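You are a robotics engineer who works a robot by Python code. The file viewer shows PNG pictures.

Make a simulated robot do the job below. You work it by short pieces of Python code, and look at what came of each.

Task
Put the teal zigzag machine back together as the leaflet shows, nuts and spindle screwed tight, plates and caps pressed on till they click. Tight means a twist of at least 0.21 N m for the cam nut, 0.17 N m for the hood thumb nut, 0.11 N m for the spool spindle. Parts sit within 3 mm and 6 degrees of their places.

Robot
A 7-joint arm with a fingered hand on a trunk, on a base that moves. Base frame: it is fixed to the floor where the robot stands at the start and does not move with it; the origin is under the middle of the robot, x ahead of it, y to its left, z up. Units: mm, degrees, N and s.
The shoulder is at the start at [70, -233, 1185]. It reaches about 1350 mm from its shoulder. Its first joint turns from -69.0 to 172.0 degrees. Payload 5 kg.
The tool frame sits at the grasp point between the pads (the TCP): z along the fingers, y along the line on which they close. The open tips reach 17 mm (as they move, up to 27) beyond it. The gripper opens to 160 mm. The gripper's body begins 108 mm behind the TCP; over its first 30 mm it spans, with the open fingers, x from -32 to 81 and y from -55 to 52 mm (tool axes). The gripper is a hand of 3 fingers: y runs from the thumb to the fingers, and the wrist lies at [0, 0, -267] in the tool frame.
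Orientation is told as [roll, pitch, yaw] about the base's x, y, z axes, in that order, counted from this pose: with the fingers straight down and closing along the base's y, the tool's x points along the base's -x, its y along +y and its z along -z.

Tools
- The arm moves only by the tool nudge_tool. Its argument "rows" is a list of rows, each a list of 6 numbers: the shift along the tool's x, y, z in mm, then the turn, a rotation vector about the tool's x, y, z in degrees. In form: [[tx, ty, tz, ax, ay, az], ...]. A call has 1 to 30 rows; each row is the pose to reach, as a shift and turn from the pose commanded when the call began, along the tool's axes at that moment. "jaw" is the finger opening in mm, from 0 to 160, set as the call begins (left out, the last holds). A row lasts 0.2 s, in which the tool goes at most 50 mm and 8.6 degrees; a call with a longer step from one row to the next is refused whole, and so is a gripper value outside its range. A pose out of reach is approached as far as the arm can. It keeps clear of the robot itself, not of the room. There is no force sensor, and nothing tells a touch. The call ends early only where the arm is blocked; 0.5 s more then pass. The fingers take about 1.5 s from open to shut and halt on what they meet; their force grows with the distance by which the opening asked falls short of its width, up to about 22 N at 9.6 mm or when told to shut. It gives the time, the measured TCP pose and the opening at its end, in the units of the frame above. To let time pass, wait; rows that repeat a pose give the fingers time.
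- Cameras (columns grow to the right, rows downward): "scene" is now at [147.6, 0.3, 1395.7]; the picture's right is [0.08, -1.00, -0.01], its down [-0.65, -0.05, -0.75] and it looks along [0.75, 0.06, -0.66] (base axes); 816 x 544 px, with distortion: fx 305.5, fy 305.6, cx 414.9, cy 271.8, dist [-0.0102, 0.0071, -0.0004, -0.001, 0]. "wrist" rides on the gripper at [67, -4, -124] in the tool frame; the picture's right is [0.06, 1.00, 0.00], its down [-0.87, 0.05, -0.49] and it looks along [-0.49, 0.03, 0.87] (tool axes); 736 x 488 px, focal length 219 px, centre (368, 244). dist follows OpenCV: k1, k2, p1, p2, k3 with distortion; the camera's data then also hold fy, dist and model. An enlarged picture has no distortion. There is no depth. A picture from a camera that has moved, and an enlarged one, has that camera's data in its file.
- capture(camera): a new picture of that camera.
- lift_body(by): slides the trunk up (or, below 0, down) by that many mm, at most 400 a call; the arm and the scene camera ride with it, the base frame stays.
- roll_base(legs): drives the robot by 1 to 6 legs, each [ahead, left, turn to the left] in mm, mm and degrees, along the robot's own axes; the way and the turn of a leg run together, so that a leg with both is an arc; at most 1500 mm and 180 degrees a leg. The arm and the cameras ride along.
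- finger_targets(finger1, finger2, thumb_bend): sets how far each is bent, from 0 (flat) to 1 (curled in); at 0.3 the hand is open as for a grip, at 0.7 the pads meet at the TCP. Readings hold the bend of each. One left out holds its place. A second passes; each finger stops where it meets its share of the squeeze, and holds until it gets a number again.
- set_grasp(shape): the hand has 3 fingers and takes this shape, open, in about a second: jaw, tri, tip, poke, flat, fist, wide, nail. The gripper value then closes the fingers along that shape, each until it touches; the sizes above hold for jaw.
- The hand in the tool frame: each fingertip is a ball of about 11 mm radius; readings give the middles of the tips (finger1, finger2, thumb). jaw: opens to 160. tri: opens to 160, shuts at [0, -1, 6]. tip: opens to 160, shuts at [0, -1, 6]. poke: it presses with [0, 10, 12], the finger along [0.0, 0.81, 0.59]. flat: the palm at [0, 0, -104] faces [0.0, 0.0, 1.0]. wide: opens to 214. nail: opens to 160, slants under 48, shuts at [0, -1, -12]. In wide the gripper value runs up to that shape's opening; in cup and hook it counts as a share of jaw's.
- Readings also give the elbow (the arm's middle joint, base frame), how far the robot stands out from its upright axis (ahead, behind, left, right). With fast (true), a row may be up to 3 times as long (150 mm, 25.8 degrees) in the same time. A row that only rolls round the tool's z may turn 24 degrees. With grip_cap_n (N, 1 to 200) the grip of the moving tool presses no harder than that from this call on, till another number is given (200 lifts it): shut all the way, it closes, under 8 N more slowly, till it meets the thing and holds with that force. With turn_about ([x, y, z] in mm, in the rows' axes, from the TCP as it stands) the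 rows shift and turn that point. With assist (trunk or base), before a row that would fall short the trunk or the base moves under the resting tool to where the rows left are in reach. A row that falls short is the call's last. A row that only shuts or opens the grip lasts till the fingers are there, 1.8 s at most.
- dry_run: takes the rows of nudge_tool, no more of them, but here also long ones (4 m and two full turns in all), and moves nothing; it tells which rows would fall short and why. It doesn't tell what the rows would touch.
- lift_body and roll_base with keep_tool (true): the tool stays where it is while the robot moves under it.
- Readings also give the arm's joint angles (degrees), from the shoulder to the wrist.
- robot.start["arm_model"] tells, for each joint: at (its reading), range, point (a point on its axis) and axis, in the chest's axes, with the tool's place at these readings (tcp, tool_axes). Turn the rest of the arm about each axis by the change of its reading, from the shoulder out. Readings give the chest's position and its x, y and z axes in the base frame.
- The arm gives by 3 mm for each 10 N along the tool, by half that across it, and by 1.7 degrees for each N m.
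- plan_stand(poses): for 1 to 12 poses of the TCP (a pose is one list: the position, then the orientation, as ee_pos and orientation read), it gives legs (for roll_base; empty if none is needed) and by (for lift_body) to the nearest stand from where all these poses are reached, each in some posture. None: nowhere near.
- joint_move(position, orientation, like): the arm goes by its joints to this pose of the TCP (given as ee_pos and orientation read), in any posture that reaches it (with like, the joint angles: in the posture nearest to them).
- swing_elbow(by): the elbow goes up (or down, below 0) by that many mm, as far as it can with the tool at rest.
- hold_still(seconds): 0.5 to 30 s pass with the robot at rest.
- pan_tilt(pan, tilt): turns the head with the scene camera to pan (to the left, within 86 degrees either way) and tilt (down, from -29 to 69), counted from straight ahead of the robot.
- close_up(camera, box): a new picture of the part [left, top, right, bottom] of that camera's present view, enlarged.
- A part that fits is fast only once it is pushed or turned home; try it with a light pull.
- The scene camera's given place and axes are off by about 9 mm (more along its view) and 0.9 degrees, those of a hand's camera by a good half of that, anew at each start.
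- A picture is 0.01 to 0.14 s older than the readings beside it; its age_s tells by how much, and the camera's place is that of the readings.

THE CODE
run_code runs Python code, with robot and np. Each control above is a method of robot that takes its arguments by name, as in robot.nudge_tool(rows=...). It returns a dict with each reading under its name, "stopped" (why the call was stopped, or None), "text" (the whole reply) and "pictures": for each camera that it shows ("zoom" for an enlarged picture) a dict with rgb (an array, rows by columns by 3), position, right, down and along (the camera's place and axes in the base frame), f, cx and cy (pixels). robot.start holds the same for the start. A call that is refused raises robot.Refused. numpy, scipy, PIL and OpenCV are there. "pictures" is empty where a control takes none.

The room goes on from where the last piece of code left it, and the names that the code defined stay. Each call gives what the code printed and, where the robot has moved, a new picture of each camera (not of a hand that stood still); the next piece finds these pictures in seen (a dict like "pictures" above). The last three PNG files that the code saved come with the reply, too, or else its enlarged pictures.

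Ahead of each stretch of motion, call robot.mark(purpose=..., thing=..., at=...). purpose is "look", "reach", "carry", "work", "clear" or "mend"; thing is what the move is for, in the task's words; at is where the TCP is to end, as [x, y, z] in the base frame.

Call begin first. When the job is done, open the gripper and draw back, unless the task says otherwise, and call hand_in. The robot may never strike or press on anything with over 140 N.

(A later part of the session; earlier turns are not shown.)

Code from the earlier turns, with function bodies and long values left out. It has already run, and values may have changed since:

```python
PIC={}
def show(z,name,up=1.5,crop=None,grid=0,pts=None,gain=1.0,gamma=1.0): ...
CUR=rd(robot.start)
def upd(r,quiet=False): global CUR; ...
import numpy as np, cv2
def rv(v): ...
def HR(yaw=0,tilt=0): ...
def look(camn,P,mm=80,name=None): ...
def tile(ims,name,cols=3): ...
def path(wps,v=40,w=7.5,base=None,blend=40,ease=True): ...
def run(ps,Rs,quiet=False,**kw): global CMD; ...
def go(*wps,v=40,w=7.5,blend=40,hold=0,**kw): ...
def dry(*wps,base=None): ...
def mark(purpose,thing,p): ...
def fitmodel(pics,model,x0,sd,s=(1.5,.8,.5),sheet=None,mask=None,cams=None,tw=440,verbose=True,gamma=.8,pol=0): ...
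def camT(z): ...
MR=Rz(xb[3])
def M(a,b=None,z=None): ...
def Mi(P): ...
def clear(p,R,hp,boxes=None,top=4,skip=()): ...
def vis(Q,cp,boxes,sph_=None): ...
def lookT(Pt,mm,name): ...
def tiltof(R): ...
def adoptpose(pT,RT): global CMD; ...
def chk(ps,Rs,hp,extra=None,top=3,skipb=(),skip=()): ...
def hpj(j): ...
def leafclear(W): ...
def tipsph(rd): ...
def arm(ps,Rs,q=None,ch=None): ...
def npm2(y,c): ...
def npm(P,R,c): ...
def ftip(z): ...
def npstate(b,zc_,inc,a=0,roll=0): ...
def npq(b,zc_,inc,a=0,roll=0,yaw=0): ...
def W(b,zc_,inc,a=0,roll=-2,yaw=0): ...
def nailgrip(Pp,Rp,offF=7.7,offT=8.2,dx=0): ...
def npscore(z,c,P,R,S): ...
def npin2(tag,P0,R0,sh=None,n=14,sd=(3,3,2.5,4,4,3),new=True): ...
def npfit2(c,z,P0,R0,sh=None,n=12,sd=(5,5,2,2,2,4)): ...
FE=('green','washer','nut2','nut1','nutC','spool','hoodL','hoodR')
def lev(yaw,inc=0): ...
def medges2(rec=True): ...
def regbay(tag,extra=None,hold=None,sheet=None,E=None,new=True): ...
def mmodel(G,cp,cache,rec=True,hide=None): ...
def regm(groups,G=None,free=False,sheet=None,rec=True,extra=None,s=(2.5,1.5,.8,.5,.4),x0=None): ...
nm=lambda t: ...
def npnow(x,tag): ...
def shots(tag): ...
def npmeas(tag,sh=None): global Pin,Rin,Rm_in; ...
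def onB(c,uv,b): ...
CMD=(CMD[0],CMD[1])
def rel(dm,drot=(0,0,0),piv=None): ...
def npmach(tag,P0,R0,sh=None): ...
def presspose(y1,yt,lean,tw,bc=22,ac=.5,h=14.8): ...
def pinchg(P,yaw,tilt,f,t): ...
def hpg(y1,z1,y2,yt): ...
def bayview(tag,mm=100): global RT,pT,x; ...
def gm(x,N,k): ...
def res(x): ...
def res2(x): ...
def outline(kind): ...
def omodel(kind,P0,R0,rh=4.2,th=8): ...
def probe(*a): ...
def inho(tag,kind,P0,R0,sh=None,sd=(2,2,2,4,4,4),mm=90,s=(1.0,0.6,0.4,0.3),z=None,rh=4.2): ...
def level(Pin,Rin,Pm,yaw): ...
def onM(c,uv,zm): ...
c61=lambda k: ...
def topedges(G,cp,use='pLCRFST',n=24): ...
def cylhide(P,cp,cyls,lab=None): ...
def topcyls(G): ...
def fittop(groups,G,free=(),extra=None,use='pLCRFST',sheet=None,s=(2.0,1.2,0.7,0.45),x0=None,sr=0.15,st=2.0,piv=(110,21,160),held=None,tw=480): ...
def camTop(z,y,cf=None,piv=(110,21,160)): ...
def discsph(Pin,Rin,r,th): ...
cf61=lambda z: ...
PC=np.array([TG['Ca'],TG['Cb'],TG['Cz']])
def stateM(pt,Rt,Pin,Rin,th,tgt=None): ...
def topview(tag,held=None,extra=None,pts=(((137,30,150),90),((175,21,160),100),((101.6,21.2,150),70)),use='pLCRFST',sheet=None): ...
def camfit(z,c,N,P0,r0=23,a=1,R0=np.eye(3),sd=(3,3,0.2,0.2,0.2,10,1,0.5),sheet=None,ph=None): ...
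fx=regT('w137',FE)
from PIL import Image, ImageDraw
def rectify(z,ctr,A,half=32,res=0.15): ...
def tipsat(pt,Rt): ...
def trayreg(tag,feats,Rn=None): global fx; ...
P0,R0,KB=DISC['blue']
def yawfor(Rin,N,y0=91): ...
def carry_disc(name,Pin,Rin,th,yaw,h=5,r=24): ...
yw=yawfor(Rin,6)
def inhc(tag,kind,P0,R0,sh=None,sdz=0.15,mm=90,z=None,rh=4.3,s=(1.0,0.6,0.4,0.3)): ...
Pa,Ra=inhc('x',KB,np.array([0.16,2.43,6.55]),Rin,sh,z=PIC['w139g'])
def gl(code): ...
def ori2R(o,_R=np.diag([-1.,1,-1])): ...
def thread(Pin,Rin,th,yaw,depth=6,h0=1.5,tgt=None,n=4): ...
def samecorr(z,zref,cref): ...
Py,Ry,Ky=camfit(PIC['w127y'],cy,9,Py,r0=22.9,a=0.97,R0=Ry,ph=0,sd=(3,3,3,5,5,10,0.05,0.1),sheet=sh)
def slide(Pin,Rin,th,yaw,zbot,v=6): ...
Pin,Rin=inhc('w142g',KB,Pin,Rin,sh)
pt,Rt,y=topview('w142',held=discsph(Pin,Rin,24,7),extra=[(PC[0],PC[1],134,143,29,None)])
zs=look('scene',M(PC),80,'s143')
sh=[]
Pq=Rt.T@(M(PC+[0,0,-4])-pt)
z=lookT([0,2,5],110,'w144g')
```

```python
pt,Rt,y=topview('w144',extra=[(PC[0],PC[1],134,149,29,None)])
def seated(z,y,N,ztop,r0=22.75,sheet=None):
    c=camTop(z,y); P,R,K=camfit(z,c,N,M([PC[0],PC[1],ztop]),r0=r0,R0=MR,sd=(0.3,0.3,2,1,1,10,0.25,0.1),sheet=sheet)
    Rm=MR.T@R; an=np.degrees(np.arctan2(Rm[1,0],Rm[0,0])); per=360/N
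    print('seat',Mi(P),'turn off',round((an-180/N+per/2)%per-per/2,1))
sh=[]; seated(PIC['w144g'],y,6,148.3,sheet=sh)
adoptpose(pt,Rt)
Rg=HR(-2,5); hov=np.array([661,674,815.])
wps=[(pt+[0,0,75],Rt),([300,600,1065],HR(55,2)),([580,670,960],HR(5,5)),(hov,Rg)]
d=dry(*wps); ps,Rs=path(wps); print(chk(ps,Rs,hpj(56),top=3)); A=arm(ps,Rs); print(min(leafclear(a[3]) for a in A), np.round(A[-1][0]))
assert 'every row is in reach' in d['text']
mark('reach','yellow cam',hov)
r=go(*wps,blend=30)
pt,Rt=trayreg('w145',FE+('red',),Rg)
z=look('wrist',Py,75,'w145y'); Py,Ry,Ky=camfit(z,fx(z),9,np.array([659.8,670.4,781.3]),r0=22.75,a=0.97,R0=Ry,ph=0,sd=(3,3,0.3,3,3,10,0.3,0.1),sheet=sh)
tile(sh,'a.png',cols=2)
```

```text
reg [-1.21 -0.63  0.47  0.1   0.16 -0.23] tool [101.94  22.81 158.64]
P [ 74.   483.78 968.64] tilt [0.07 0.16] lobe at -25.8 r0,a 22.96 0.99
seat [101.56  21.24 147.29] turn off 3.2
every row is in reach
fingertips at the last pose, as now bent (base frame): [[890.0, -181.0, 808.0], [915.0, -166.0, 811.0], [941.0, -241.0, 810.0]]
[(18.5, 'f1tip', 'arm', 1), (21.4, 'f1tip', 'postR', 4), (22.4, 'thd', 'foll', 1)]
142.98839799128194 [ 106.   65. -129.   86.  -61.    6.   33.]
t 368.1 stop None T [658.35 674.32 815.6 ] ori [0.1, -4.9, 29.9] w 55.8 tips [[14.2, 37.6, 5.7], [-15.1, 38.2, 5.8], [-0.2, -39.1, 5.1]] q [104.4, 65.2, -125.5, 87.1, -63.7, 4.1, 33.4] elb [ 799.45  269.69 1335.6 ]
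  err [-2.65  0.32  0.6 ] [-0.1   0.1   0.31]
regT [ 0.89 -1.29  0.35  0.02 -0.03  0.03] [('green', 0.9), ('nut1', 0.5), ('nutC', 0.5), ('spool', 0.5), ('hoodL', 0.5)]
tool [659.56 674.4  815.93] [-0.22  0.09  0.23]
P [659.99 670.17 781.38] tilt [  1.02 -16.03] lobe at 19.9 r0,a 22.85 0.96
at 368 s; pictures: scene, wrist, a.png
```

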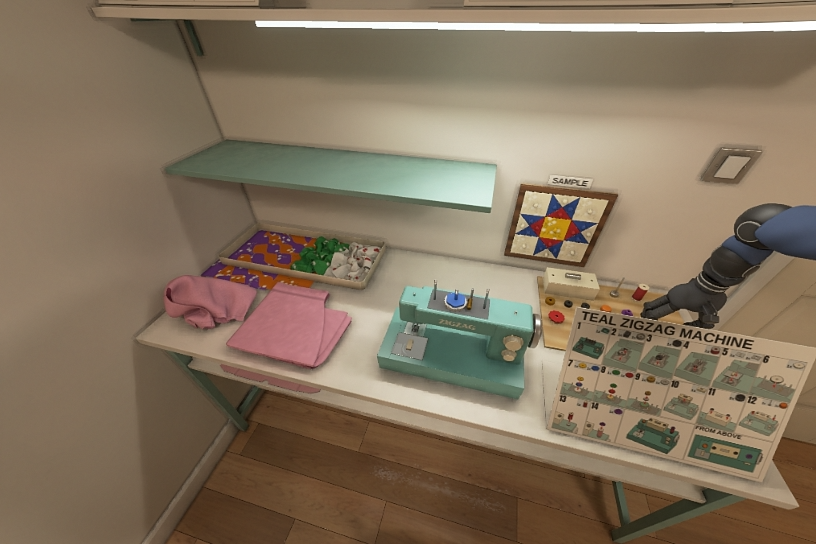

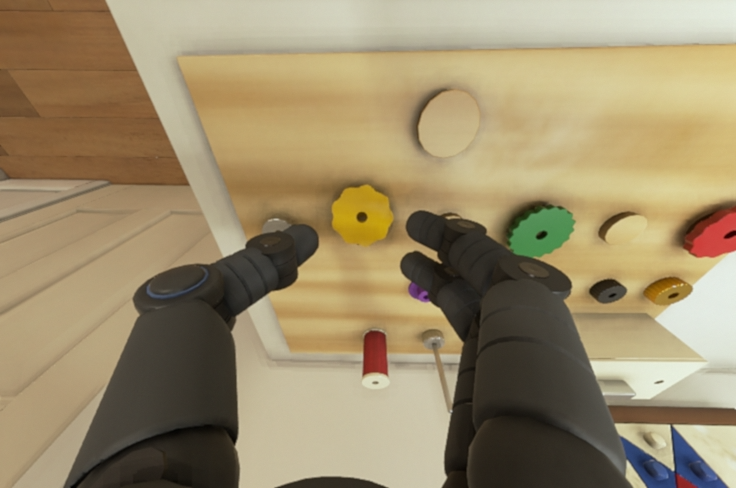

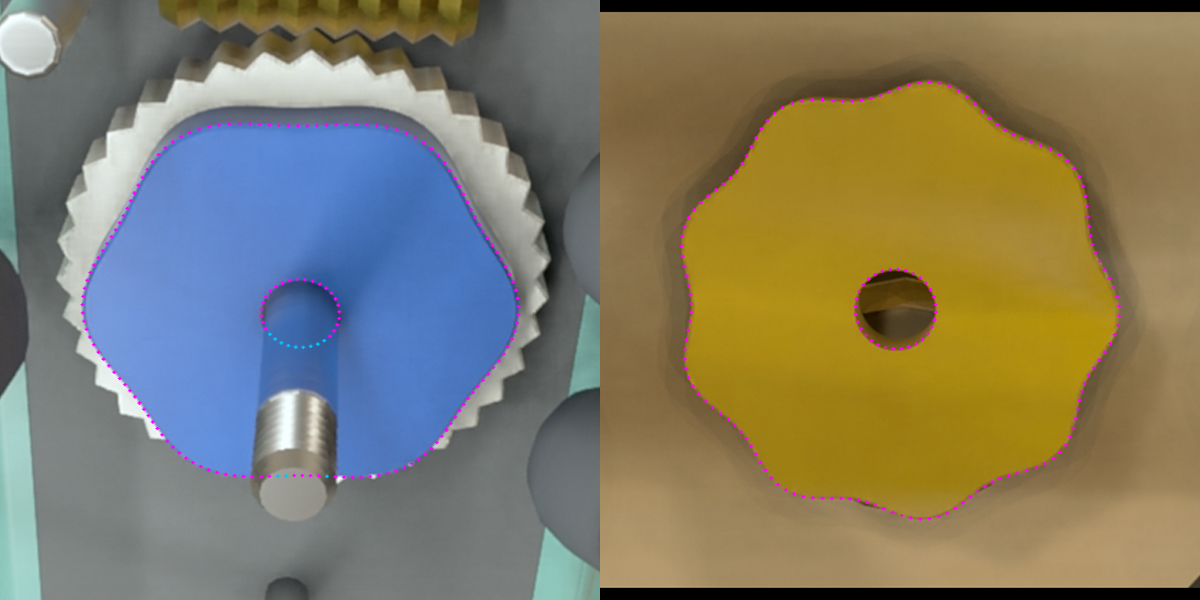

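```python
tipsG=np.array([[15,31,5.9],[-15,31,5.9],[0,-32.2,4.8]])
def lowgrip(P,yaw,tilt,dx=0,yc=2.1,tipsG=tipsG,surf=768.6,cl=0.4):
    """tool pose with the lowest finger and the thumb just off the surface, part centre at tool (dx,yc)"""
    best=None
    for ro in np.arange(-6,6,0.05):
        R=HR(yaw,tilt)@rv(np.array([ro,0,0])); zz=(tipsG@R.T)[:,2]-[12.2,12.2,13.7]
        e=abs(min(zz[:2])-zz[2])
        if best is None or e<best[0]: best=(e,R,zz)
    _,R,zz=best; zt=surf+cl-zz.min()
    k=(P[2]-zt-R[2,0]*dx-R[2,1]*yc)/R[2,2]
    return P-R@np.array([dx,yc,k]),R
Pm=Py-Ry[:,2]*1.0
tg,Rg=lowgrip(Pm,-2,5,dx=3.2)
tp=tg+tipsG@Rg.T; print(tg,tiltof(Rg),tp,(tp-Py)@Ry[:,2])
adoptpose(pt,Rt)
r=go((tg+[0,0,0.3],Rg),v=10,jaw=53,grip_cap_n=3.5)
pt,Rt=trayreg('w146',FE+('red',),Rg); print(pt-tg); tp=tipsat(pt,Rt); print(tp,(tp-Py)@Ry[:,2])
z=lookT([0,0,8],100,'w146g'); show(z,'a.png',up=1.3)
```

```text
[662.26 672.92 787.95] [-179.37  174.98] [[630.7  659.54 781.2 ]
 [631.74 689.41 783.81]
 [694.39 672.25 782.72]] [ 2.24 -3.47  1.33]
t 369.4 stop None T [661.44 674.76 787.9 ] ori [0.9, -5.3, 29.7] w 53.8 tips [[15.3, 37.7, 5.9], [-14.7, 37.5, 6.4], [0.8, -38.7, 5.0]] q [101.6, 65.3, -125.2, 86.2, -60.7, 3.7, 32.9] elb [ 802.88  272.39 1322.3 ]
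  err [-0.82  1.85 -0.35] [0.3  0.09 0.11]
regT [ 2.16 -0.4   0.14  0.08 -0.04  0.05] [('green', 1.2), ('nut2', 0.3), ('nut1', 0.5), ('nutC', 0.5), ('spool', 0.6), ('hoodL', 0.5)]
tool [662.43 674.54 788.2 ] [ 0.3  -0.07  0.12]
[0.16 1.63 0.24]
[[624.19 661.05 781.39]
 [625.36 690.95 783.66]
 [701.03 672.99 782.65]] [ 1.9  -4.16  1.17]
at 369 s; pictures: scene, wrist, a.png
```

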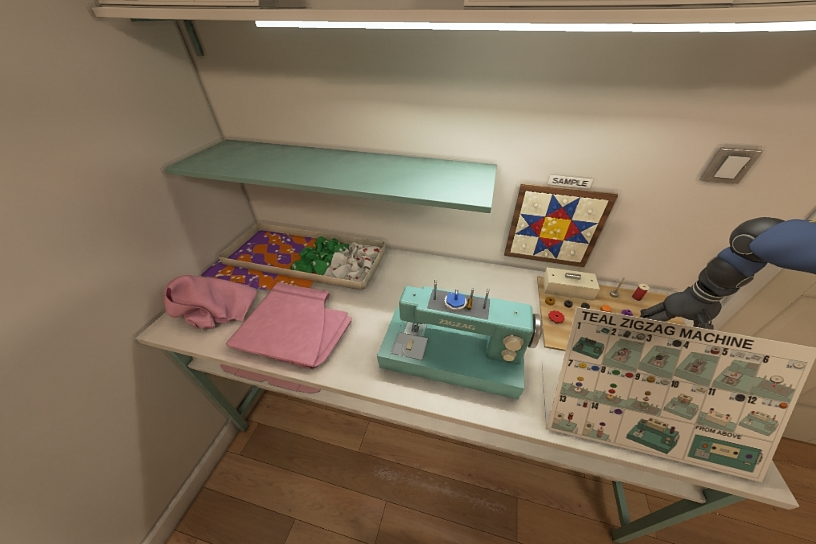

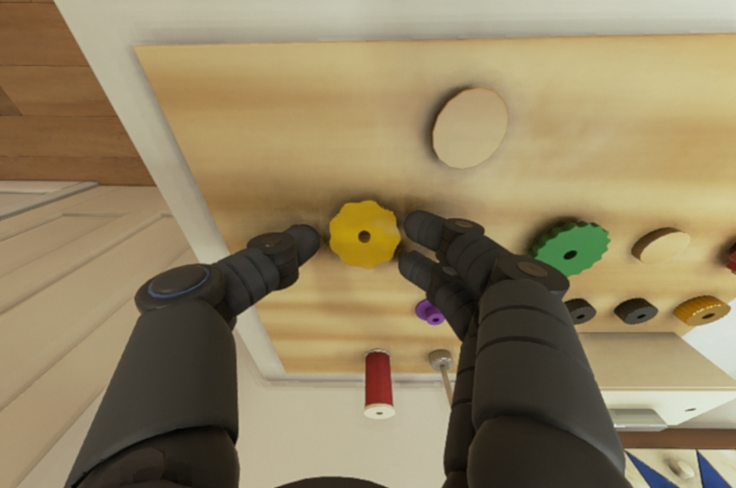

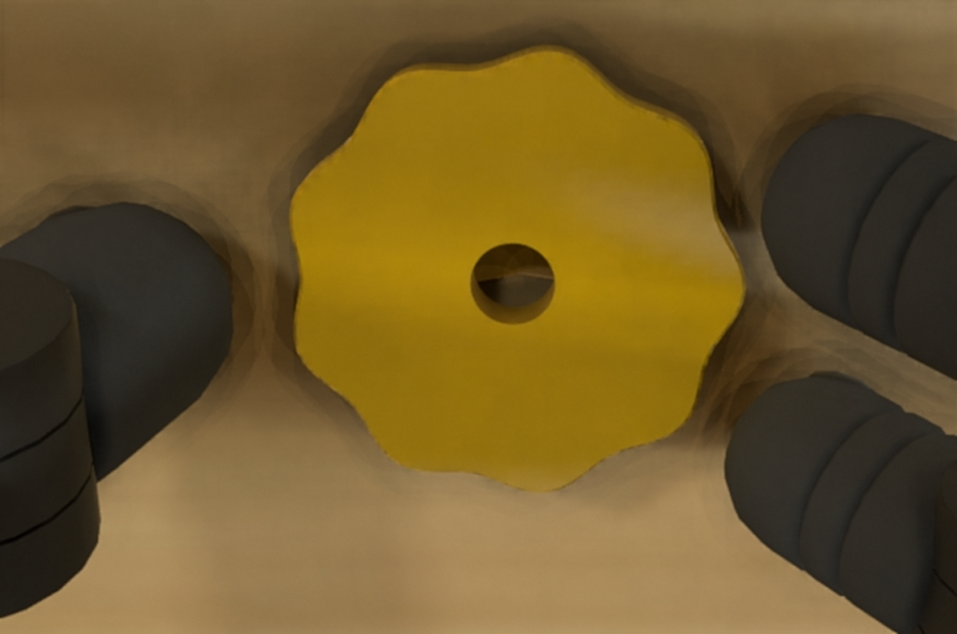

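```python
adoptpose(pt,Rt)
p1=pt+[-0.6,-1.8,-0.2]
r=run([p1],[Rt])
r=run([p1],[Rt],jaw=0,grip_cap_n=3.5)
pt,Rt=trayreg('w147',FE+('red',),Rg); print(pt-tg)
KY=(9,22.8,0.97)
Pin=Rt.T@(Py-pt); Rin=Rt.T@Ry; print(Pin,np.degrees(np.arcsin(Rin[:2,2])))
sh=[]; Pin,Rin=inhc('w147g',KY,Pin,Rin,None,sdz=0.4,s=(2,1.2,0.6)); Pin,Rin=inhc('w147g',KY,Pin,Rin,sh,sdz=0.3,z=PIC['w147g']); tile(sh,'a.png',cols=1)
print((np.array(CUR['fingertips'])-Pin)@Rin[:,2])
```

```text
t 370.0 stop None T [659.51 673.72 787.6 ] ori [0.9, -5.3, 29.7] w 54.2 tips [[15.3, 37.7, 5.9], [-14.7, 37.5, 6.4], [0.8, -38.7, 5.0]] q [100.0, 65.8, -123.0, 86.2, -61.4, 3.1, 32.5] elb [ 807.23  268.78 1318.4 ]
  err [-2.32  0.98 -0.4 ] [ 0.    0.16 -0.01]
t 371.4 stop None T [659.93 673.46 787.5 ] ori [0.9, -5.3, 29.7] w 42.0 tips [[14.6, 33.3, 5.7], [-15.6, 28.5, 6.3], [0.0, -30.7, 4.3]] q [100.1, 65.8, -123.0, 86.2, -61.4, 3.1, 32.5] elb [ 807.23  268.78 1318.4 ]
  err [-1.89  0.72 -0.5 ] [ 0.    0.16 -0.01]
regT [ 0.49 -0.94  0.21 -0.01 -0.1   0.02] [('green', 0.6), ('nut1', 0.5), ('nutC', 0.5), ('spool', 0.5), ('hoodL', 0.8)]
tool [662.02 673.08 787.65] [0.28 0.02 0.11]
[-0.24  0.16 -0.3 ]
[3.54 1.85 6.  ] [10.71 -0.73]
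in hand [4.05 2.5  5.97] tilt [ 9.81 -0.58] dr [0.07 0.03]
in hand [4.06 2.51 5.95] tilt [ 9.92 -0.72] dr [0.06 0.03]
[ 1.68 -4.06  1.35]
at 371 s; pictures: scene, wrist, a.png
```

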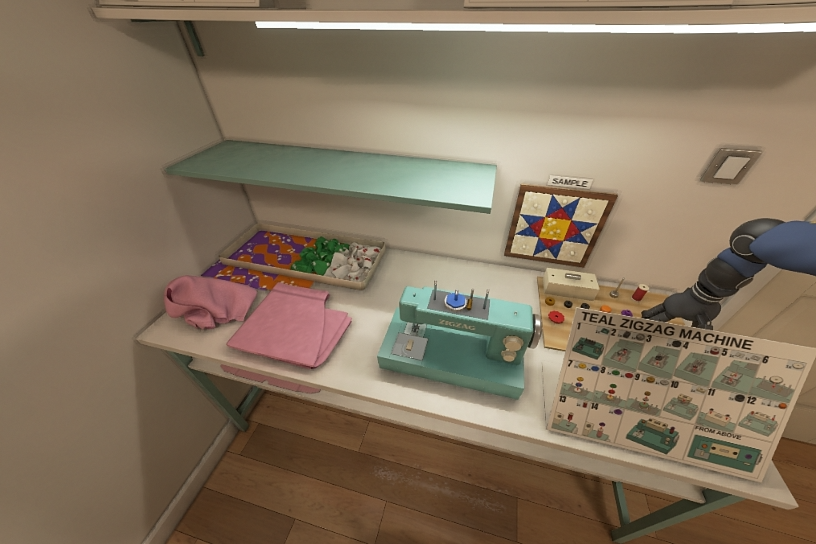

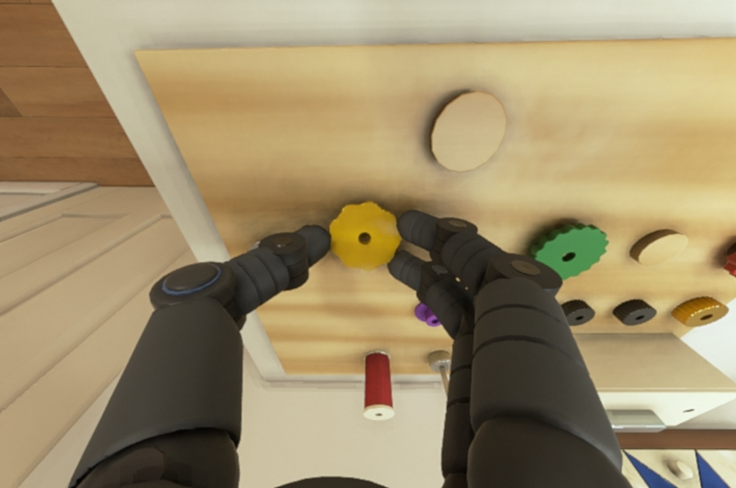

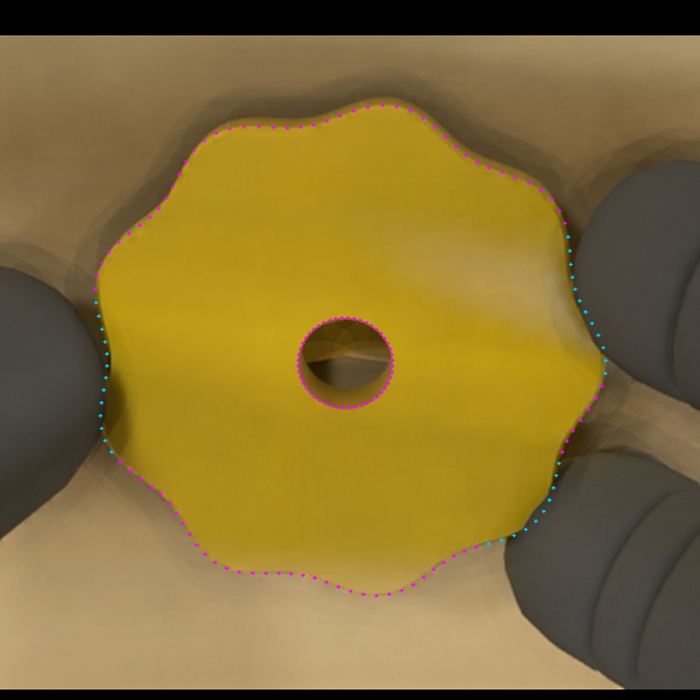

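```python
adoptpose(pt,Rt)
mark('carry','yellow cam',M(PC+[0,0,16]))
r=go((pt+[0,0,25],Rt),v=10)
sh=[]; Pin,Rin=inhc('w148g',KY,Pin,Rin,None,sdz=0.3,s=(2,1.2,0.6)); Pin,Rin=inhc('w148g',KY,Pin,Rin,sh,sdz=0.2,z=PIC['w148g']); tile(sh,'a.png',cols=1)
print((np.array(CUR['fingertips'])-Pin)@Rin[:,2]); print(yawfor(Rin,9))
```

```text
t 372.7 stop None T [661.51 672.96 812.2 ] ori [0.9, -5.4, 29.7] w 41.1 tips [[14.9, 31.9, 5.4], [-15.6, 28.5, 6.3], [0.0, -30.7, 4.3]] q [101.8, 66.5, -122.1, 87.1, -64.0, 3.2, 32.4] elb [ 807.76  264.11 1325.2 ]
  err [-0.52 -0.11 -0.45] [ 0.12  0.07 -0.01]
in hand [4.76 2.5  6.16] tilt [16.82 -0.35] dr [-0.16 -0.57]
in hand [4.63 2.51 6.23] tilt [15.82 -0.01] dr [-0.09 -0.45]
[ 3.59 -5.59  0.6 ]
79.25248683520145
at 373 s; pictures: scene, wrist, a.png
```

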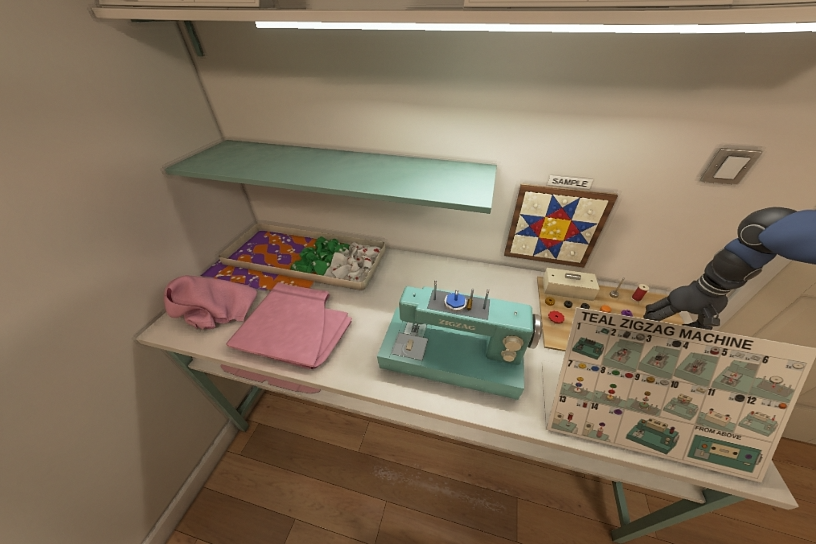

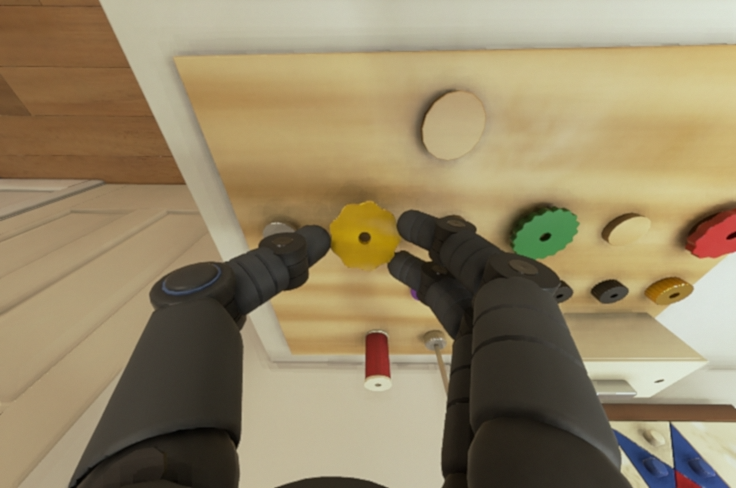

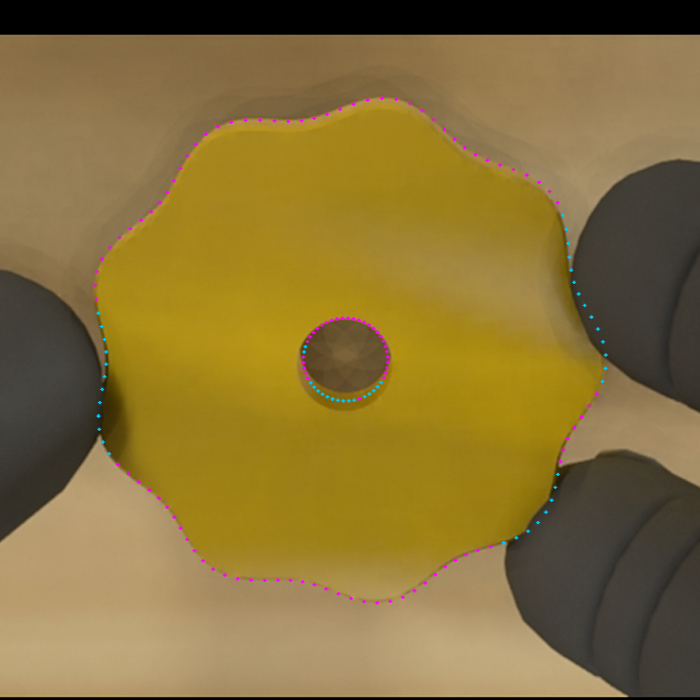

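```python
def cammodel(N,P0,R0,cp,r0=23.,a=1.,th=6.,ch=0.35,rh=4.33,n=216):
    """silhouette model of a lobed disc; x = shift(3), tilt(2), turn, dr, dth, drh"""
    t=np.linspace(0,2*np.pi,n,endpoint=False); cl=R0.T@(cp-P0)
    def out(r0):
        rr=r0+a*np.cos(N*t); dr=-a*N*np.sin(N*t)
        P=np.c_[rr*np.cos(t),rr*np.sin(t),0*t]; Tn=np.c_[dr*np.cos(t)-rr*np.sin(t),dr*np.sin(t)+rr*np.cos(t),0*t]
        return P,Tn/np.linalg.norm(Tn,axis=1)[:,None]
    P,Tn=out(r0); nr=np.c_[Tn[:,1],-Tn[:,0],0*t]; v=cl-P; fa=(nr*v).sum(1)/v[:,2]
    far=fa<-0.03; near=fa>0.03
    if N>=12:
        rad=P/np.linalg.norm(P,axis=1)[:,None]; fr=(rad*v).sum(1)/v[:,2]; far&=fr<0.05; near&=fr>0.1
    u=np.linspace(0,2*np.pi,48,endpoint=False); H=np.c_[np.cos(u),np.sin(u),0*u]; Ht=np.c_[-np.sin(u),np.cos(u),0*u]
    B=H*rh+[0,0,-th]; q=B+(cl-B)*(th/(cl[2]+th)); bv=np.hypot(q[:,0],q[:,1])<rh-0.5
    vv=cl-H*rh; tv=np.ones(48,bool)
    def m(x,c):
        R=rv(np.array([x[3],x[4],0.]))@R0@rv(np.array([0,0,x[5]])); O=P0+x[:3]; P,Tn=out(r0+x[6]); T_=th+x[7]; r_=rh+x[8]
        Q=np.vstack([P[far]+[0,0,-ch],P[near]+[0,0,-T_+ch],H[tv]*r_,H[bv]*r_+[0,0,-T_]]); D=np.vstack([Tn[far],Tn[near],Ht[tv],Ht[bv]])
        return [np.array([O+Q@R.T,D@R.T])]
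    return m
def camfit2(z,c,N,P0,R0,sd,mask,sheet=None,s=(0.8,0.5,0.3),**kw):
    x=fitmodel([z],cammodel(N,P0,R0,np.array(c['position']),**kw),np.zeros(9),sd,s=s,cams=[c],mask=mask,sheet=sheet,tw=600,verbose=False)
    return P0+x[:3],rv(np.array([x[3],x[4],0.]))@R0@rv(np.array([0,0,x[5]])),x
def inhs(tag,N,P0,R0,sh=None,sdz=0.5,mm=90,z=None,s=(0.8,0.5,0.3),**kw):
    if z is None: z=lookT(list(P0),mm,tag)
    c=camT(z); S=tipsph(z['rd']).copy(); S[:,3]+=0.6; k=dict(CAMK); k.update(kw)
    P,R,x=camfit2(z,c,N,P0,R0,(2,2,sdz,3,3,4,0.02,0.02,0.05),lambda P,c:vis(P,c['position'],{},S),sh,s,**k)
    print('in hand',P,'tilt',np.degrees(np.arcsin(R[:2,2]))); return P,R
sh=[]
z=PIC['w145y']; 
CAMK={}
# blue in hand, depth known from the tray
for tag in ('w139g','w140g'):
    z=PIC[tag]; c=camT(z); S=tipsph(z['rd']).copy(); S[:,3]+=0.6
    Pq,Rq,x=camfit2(z,c,6,np.array([0.2,2.3,6.55]),Ra,(2,2,0.02,1,1,4,0.5,1,0.2),lambda P,c:vis(P,c['position'],{},S),sh); print(Pq,np.degrees(np.arcsin(Rq[:2,2])),x[6:])
tile(sh,'a.png')
```

```text
[0.21 2.44 6.55] [-0.62  1.37] [-0.03 -0.2   0.01]
[0.14 2.17 6.55] [-0.03  1.12] [-0.11 -0.22  0.02]
at 373 s; pictures: a.png
```

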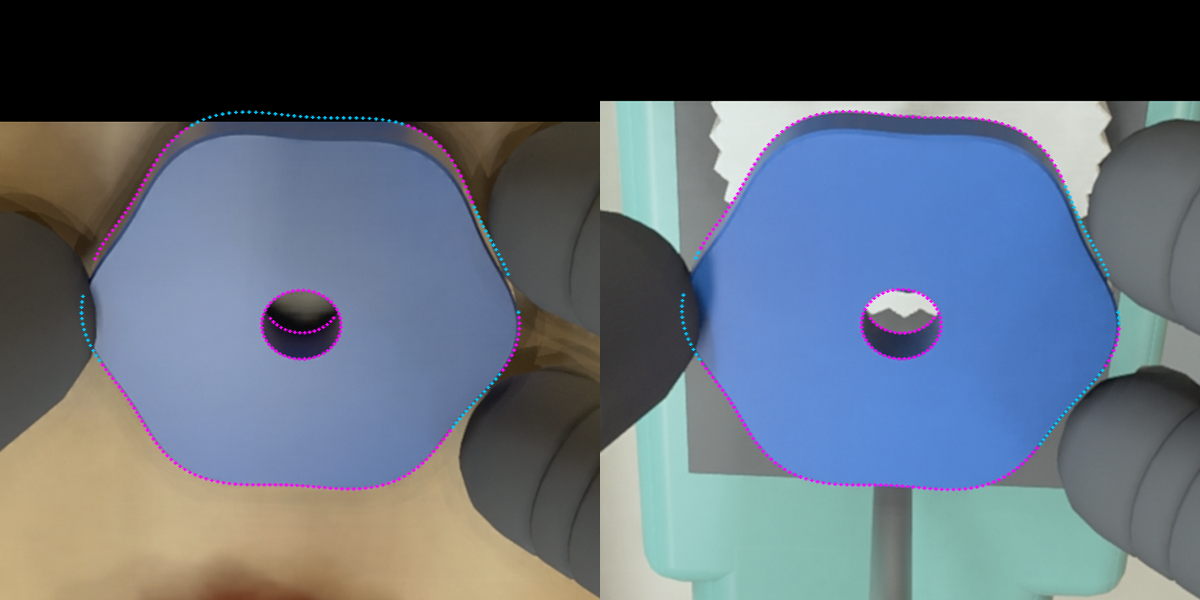

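```python
CAMK=dict(r0=22.97,th=5.85,rh=4.34)
sh=[]
Pq,Rq=Rt.T@(Py-pt),Rt.T@Ry; Pq=np.array([4.06,2.5,5.95])
for k in range(2): Pq,Rq=inhs('x',9,Pq,Rq,sh if k else None,z=PIC['w147g'])
Pin,Rin=Pq,Rq
for k in range(2): Pin,Rin=inhs('x',9,Pin,Rin,sh if k else None,z=PIC['w148g'])
print((np.array(CUR['fingertips'])-Pin)@Rin[:,2]); print(yawfor(Rin,9))
tile(sh,'a.png')
```

```text
in hand [3.58 2.49 6.69] tilt [10.51 -0.76]
in hand [3.56 2.49 6.73] tilt [10.52 -0.75]
in hand [3.65 2.44 7.01] tilt [12.59 -0.31]
in hand [3.63 2.44 7.03] tilt [12.6  -0.31]
[ 3.89 -3.63  2.05]
78.8546268009077
at 373 s; pictures: a.png
```

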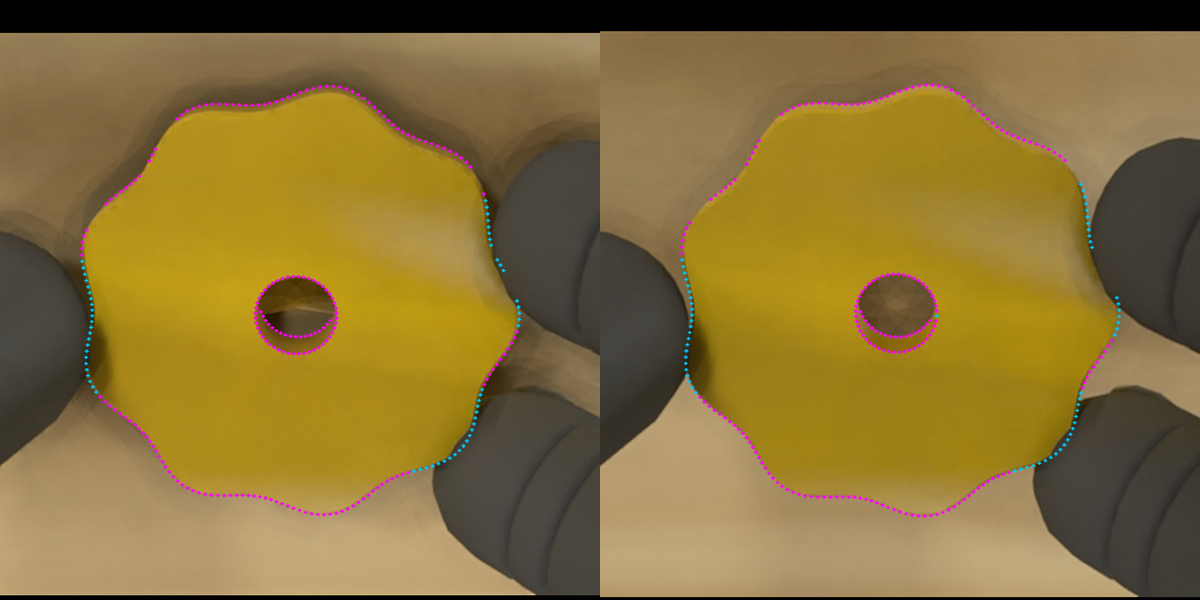

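```python
r=upd(robot.hold_still(seconds=1.5))
sh=[]
P1,R1=inhs('w149g',9,Pin,Rin,None); P1,R1=inhs('x',9,P1,R1,sh,z=PIC['w149g'])
print((np.array([[15,32,5.9],[-15,28.5,5.9],[0,-31,4.8]])-P1)@R1[:,2])
tile(sh,'a.png',cols=1)
```

```text
t 374.2 stop None T [661.42 673.01 812.3 ] ori [0.9, -5.4, 29.7] w 41.1 tips [[14.9, 31.9, 5.4], [-15.6, 28.5, 6.3], [0.0, -30.7, 4.3]] q [101.8, 66.5, -122.1, 87.0, -64.0, 3.2, 32.4] elb [ 807.76  264.11 1325.2 ]
in hand [3.64 2.43 7.05] tilt [12.58 -0.37]
in hand [3.64 2.43 7.05] tilt [12.6  -0.37]
[ 3.42 -3.11  1.62]
at 374 s; pictures: scene, wrist, a.png
```

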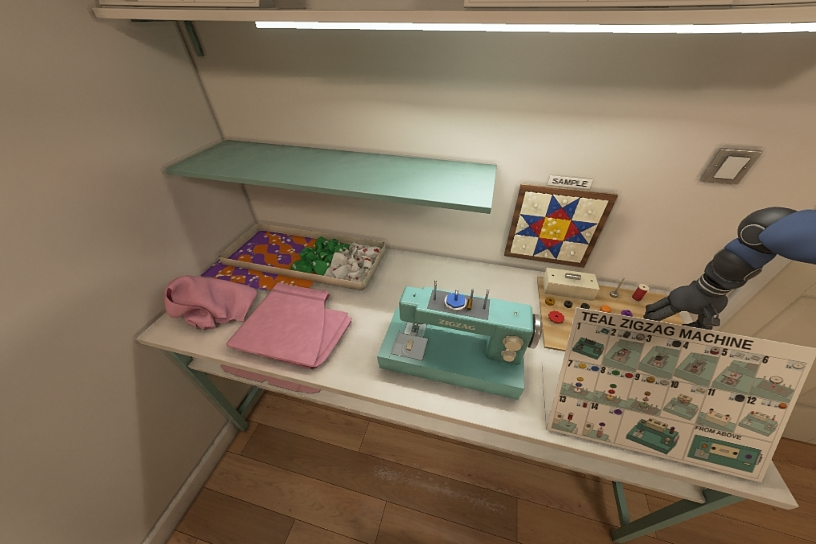

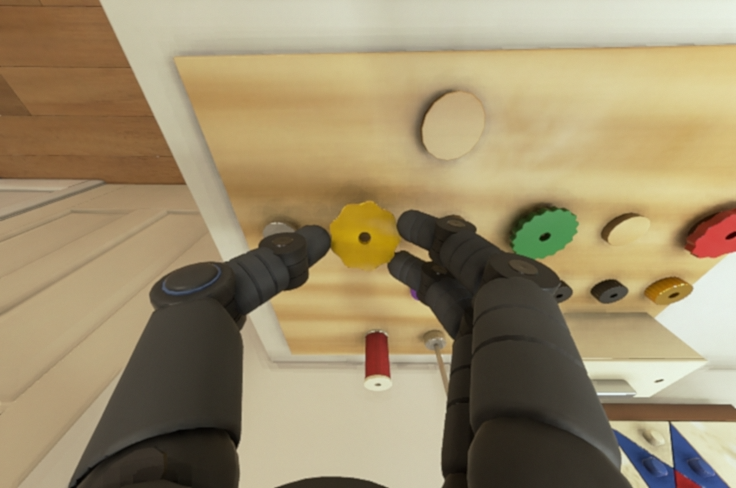

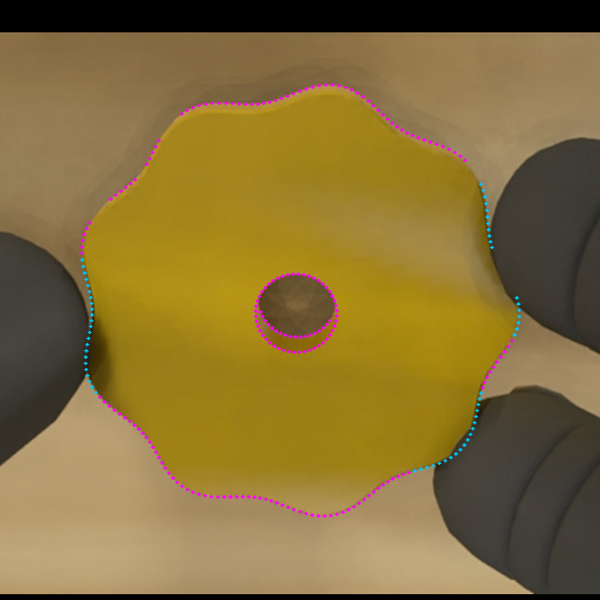

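```python
Pin,Rin=P1,R1
yw=yawfor(Rin,9)
pe,Re=level(Pin,Rin,M([PC[0],PC[1],156.]),yw); print(clear(pe,Re,hpj(55)))
r=carry_disc('yellow cam',Pin,Rin,6,yw)
sh=[]; Pin,Rin=inhs('w150g',9,Pin,Rin,None); Pin,Rin=inhs('x',9,Pin,Rin,sh,z=PIC['w150g'])
STK=[(PC[0],PC[1],134,143,29,None),(PC[0],PC[1],134,149,25,None)]
pt,Rt,y=topview('w150',held=discsph(Pin,Rin,24,7),extra=STK,sheet=sh); stateM(pt,Rt,Pin,Rin,6)
tile([np.array(Image.fromarray(np.array(q)).resize((480,480))) for q in sh],'a.png',cols=4)
```

```text
[(7.7, 'f2tip', 'arm'), (12.0, 'f2d', 'arm'), (12.4, 'thtip', 'arm'), (14.3, 'f1tip', 'arm')]
every row is in reach
fingertips at the last pose, as now bent (base frame): [[427.0, 171.0, 1015.0], [419.0, 200.0, 1008.0], [481.0, 207.0, 1013.0]]
[(33.6, 'f2tip', 'postL', 20), (35.5, 'f2tip', 'postR', 18), (40.7, 'f2tip', 'postC', 20)]
151.28193774844829 [ 115.   17. -114.  108.  -80.   21.   16.]
part over postR by 41.283670137707475
t 379.9 stop None T [  68.45  487.99 1019.8 ] ori [-0.4, 12.5, 110.3] w 40.9 tips [[14.9, 31.9, 5.4], [-15.6, 28.5, 6.3], [0.0, -30.7, 4.3]] q [122.7, 12.9, -123.4, 109.5, -69.0, 26.2, 19.6] elb [ 369.38  416.63 1576.1 ]
  err [-1.16  1.04  1.23] [ 0.04  0.09 -0.11]
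in hand [3.44 2.48 7.13] tilt [12.8   0.16]
in hand [3.44 2.48 7.14] tilt [12.79  0.15]
reg [-1.2  -0.4   0.55  0.2   0.05  0.  ] tool [ 95.25  25.5  197.59]
part bottom - target [-2.16  1.01  5.27]  top-target [-2.15  0.97 11.27] tilt(a,b) [ 0.06 -0.39]
at 380 s; pictures: scene, wrist, a.png
```

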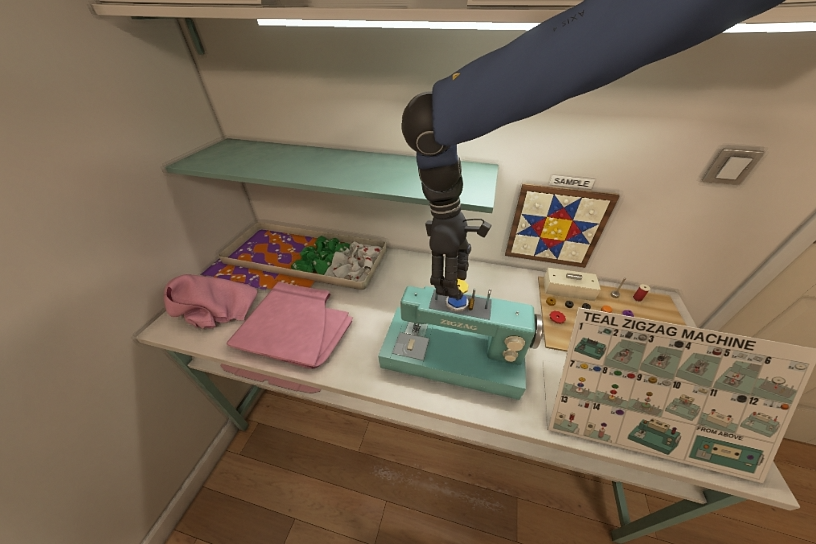

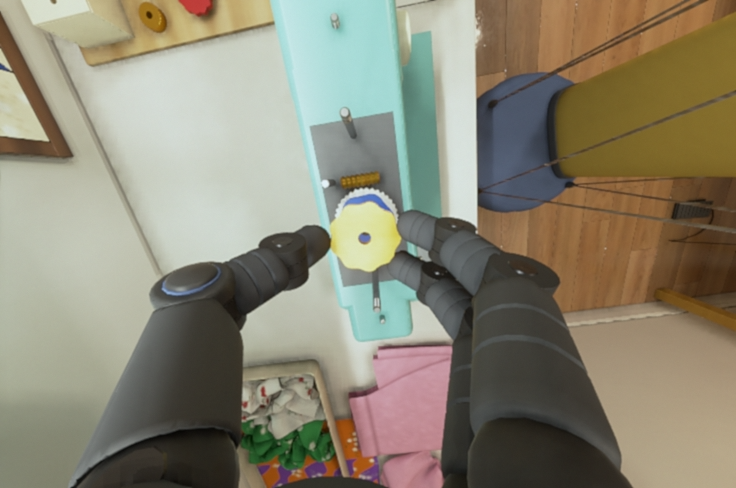

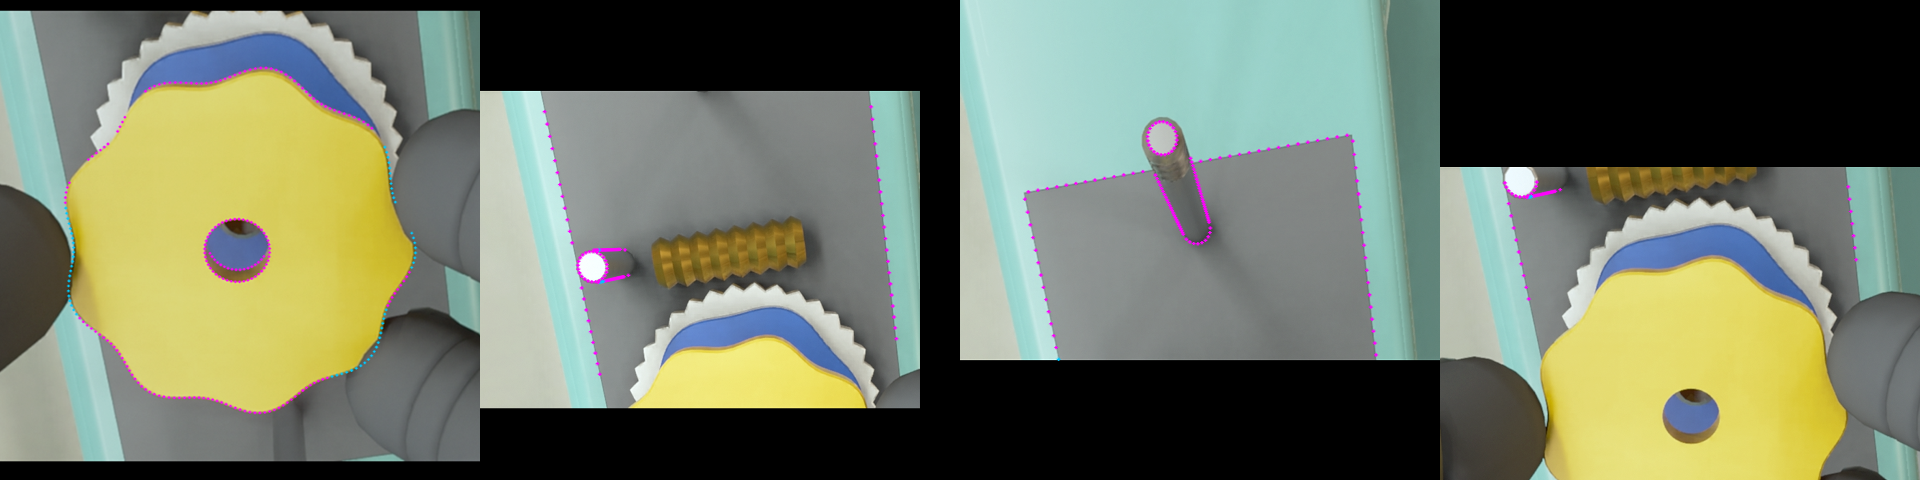

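```python
adoptpose(pt,Rt)
r=thread(Pin,Rin,6,yw,depth=5.5)
def check_disc(tag,N,th=6,tgt=None):
    global Pin,Rin,pt,Rt,y
    sh=[]; Pin,Rin=inhs(tag+'g',N,Pin,Rin,None,s=(1.5,0.8,0.5)); Pin,Rin=inhs('x',N,Pin,Rin,sh,z=PIC[tag+'g'])
    pt,Rt,y=topview(tag,held=discsph(Pin,Rin,24,7),extra=STK); out=stateM(pt,Rt,Pin,Rin,th,tgt)
    tile([np.array(Image.fromarray(np.array(sh[0])).resize((732,732)))],'a.png',cols=1); return out
check_disc('w151',9)
```

```text
t 381.4 stop None T [  70.47  487.45 1007.5 ] ori [0.2, 12.6, 110.5] w 41.0 tips [[14.9, 31.9, 5.4], [-15.6, 28.5, 6.3], [-0.1, -31.5, 4.1]] q [122.1, 12.8, -124.4, 109.4, -68.0, 25.9, 19.5] elb [ 370.78  417.76 1568.5 ]
  err [ 0.69  0.43 -0.65] [-0.01  0.2   0.02]
in hand [3.24 2.75 7.  ] tilt [12.96  0.85]
in hand [3.23 2.75 7.  ] tilt [12.99  0.8 ]
reg [-2.28  0.67 -0.19  0.2   0.13 -0.03] tool [ 98.22  25.09 185.3 ]
part bottom - target [ 0.53  0.33 -6.91]  top-target [ 0.54  0.28 -0.91] tilt(a,b) [ 0.07 -0.47]
at 381 s; pictures: scene, wrist, a.png
```

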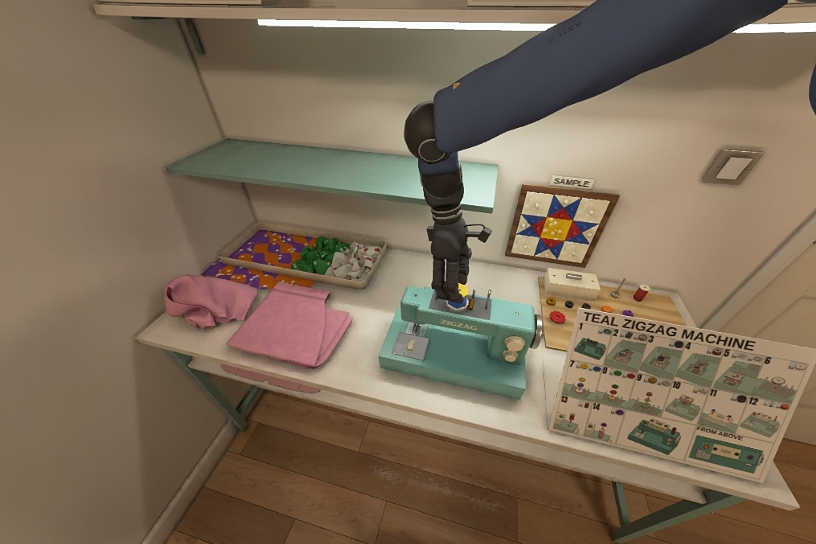

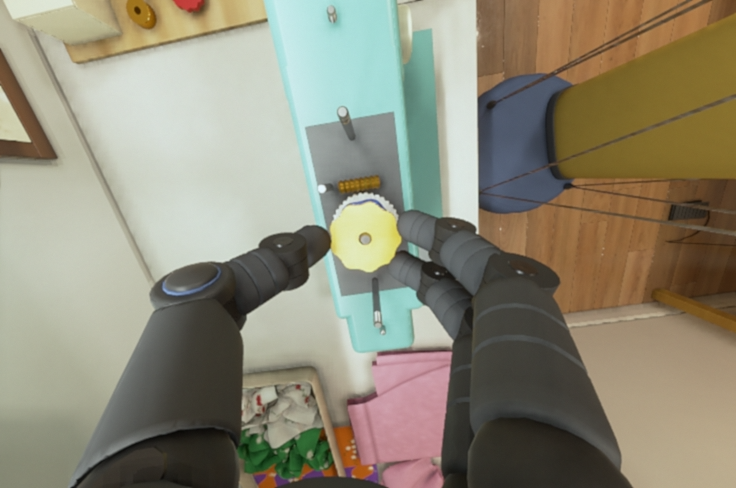

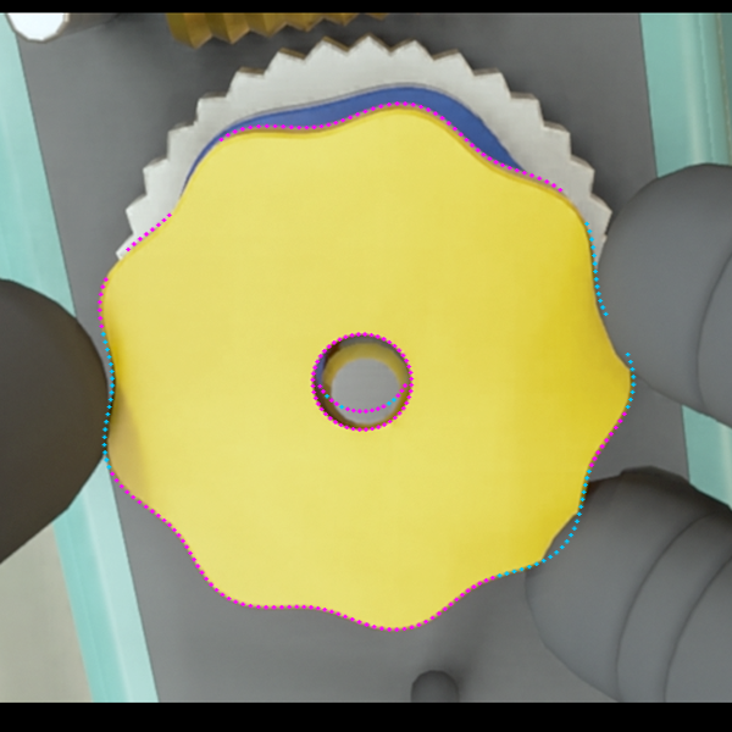

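```python
Pf=np.array([3.44,2.48,7.1])
adoptpose(pt,Rt)
R=Rt; p0=M([PC[0],PC[1],PC[2]-1.2])-R@Pf
ps=[p0,p0]+[p0+[0,0,-1.75*k] for k in range(1,5)]
r=run(ps,[R]*len(ps))
check_disc('w152',9)
```

```text
t 383.0 stop None T [  69.46  487.72 1000.5 ] ori [0.2, 12.6, 110.5] w 41.0 tips [[14.9, 31.9, 5.4], [-15.6, 28.5, 6.3], [-0.1, -31.5, 4.1]] q [121.5, 12.7, -124.5, 109.4, -67.9, 25.3, 19.8] elb [ 367.28  421.44 1564.1 ]
  err [-0.34  0.66  1.09] [0.2  0.19 0.15]
in hand [3.49 2.57 7.27] tilt [14.38  0.77]
in hand [3.48 2.55 7.33] tilt [14.54  0.77]
reg [-2.04 -0.45 -0.3   0.16  0.1  -0.06] tool [ 97.83  24.59 178.  ]
part bottom - target [  0.32   0.   -14.46]  top-target [ 0.49 -0.08 -8.47] tilt(a,b) [ 1.6  -0.84]
at 383 s; pictures: scene, wrist, a.png
```

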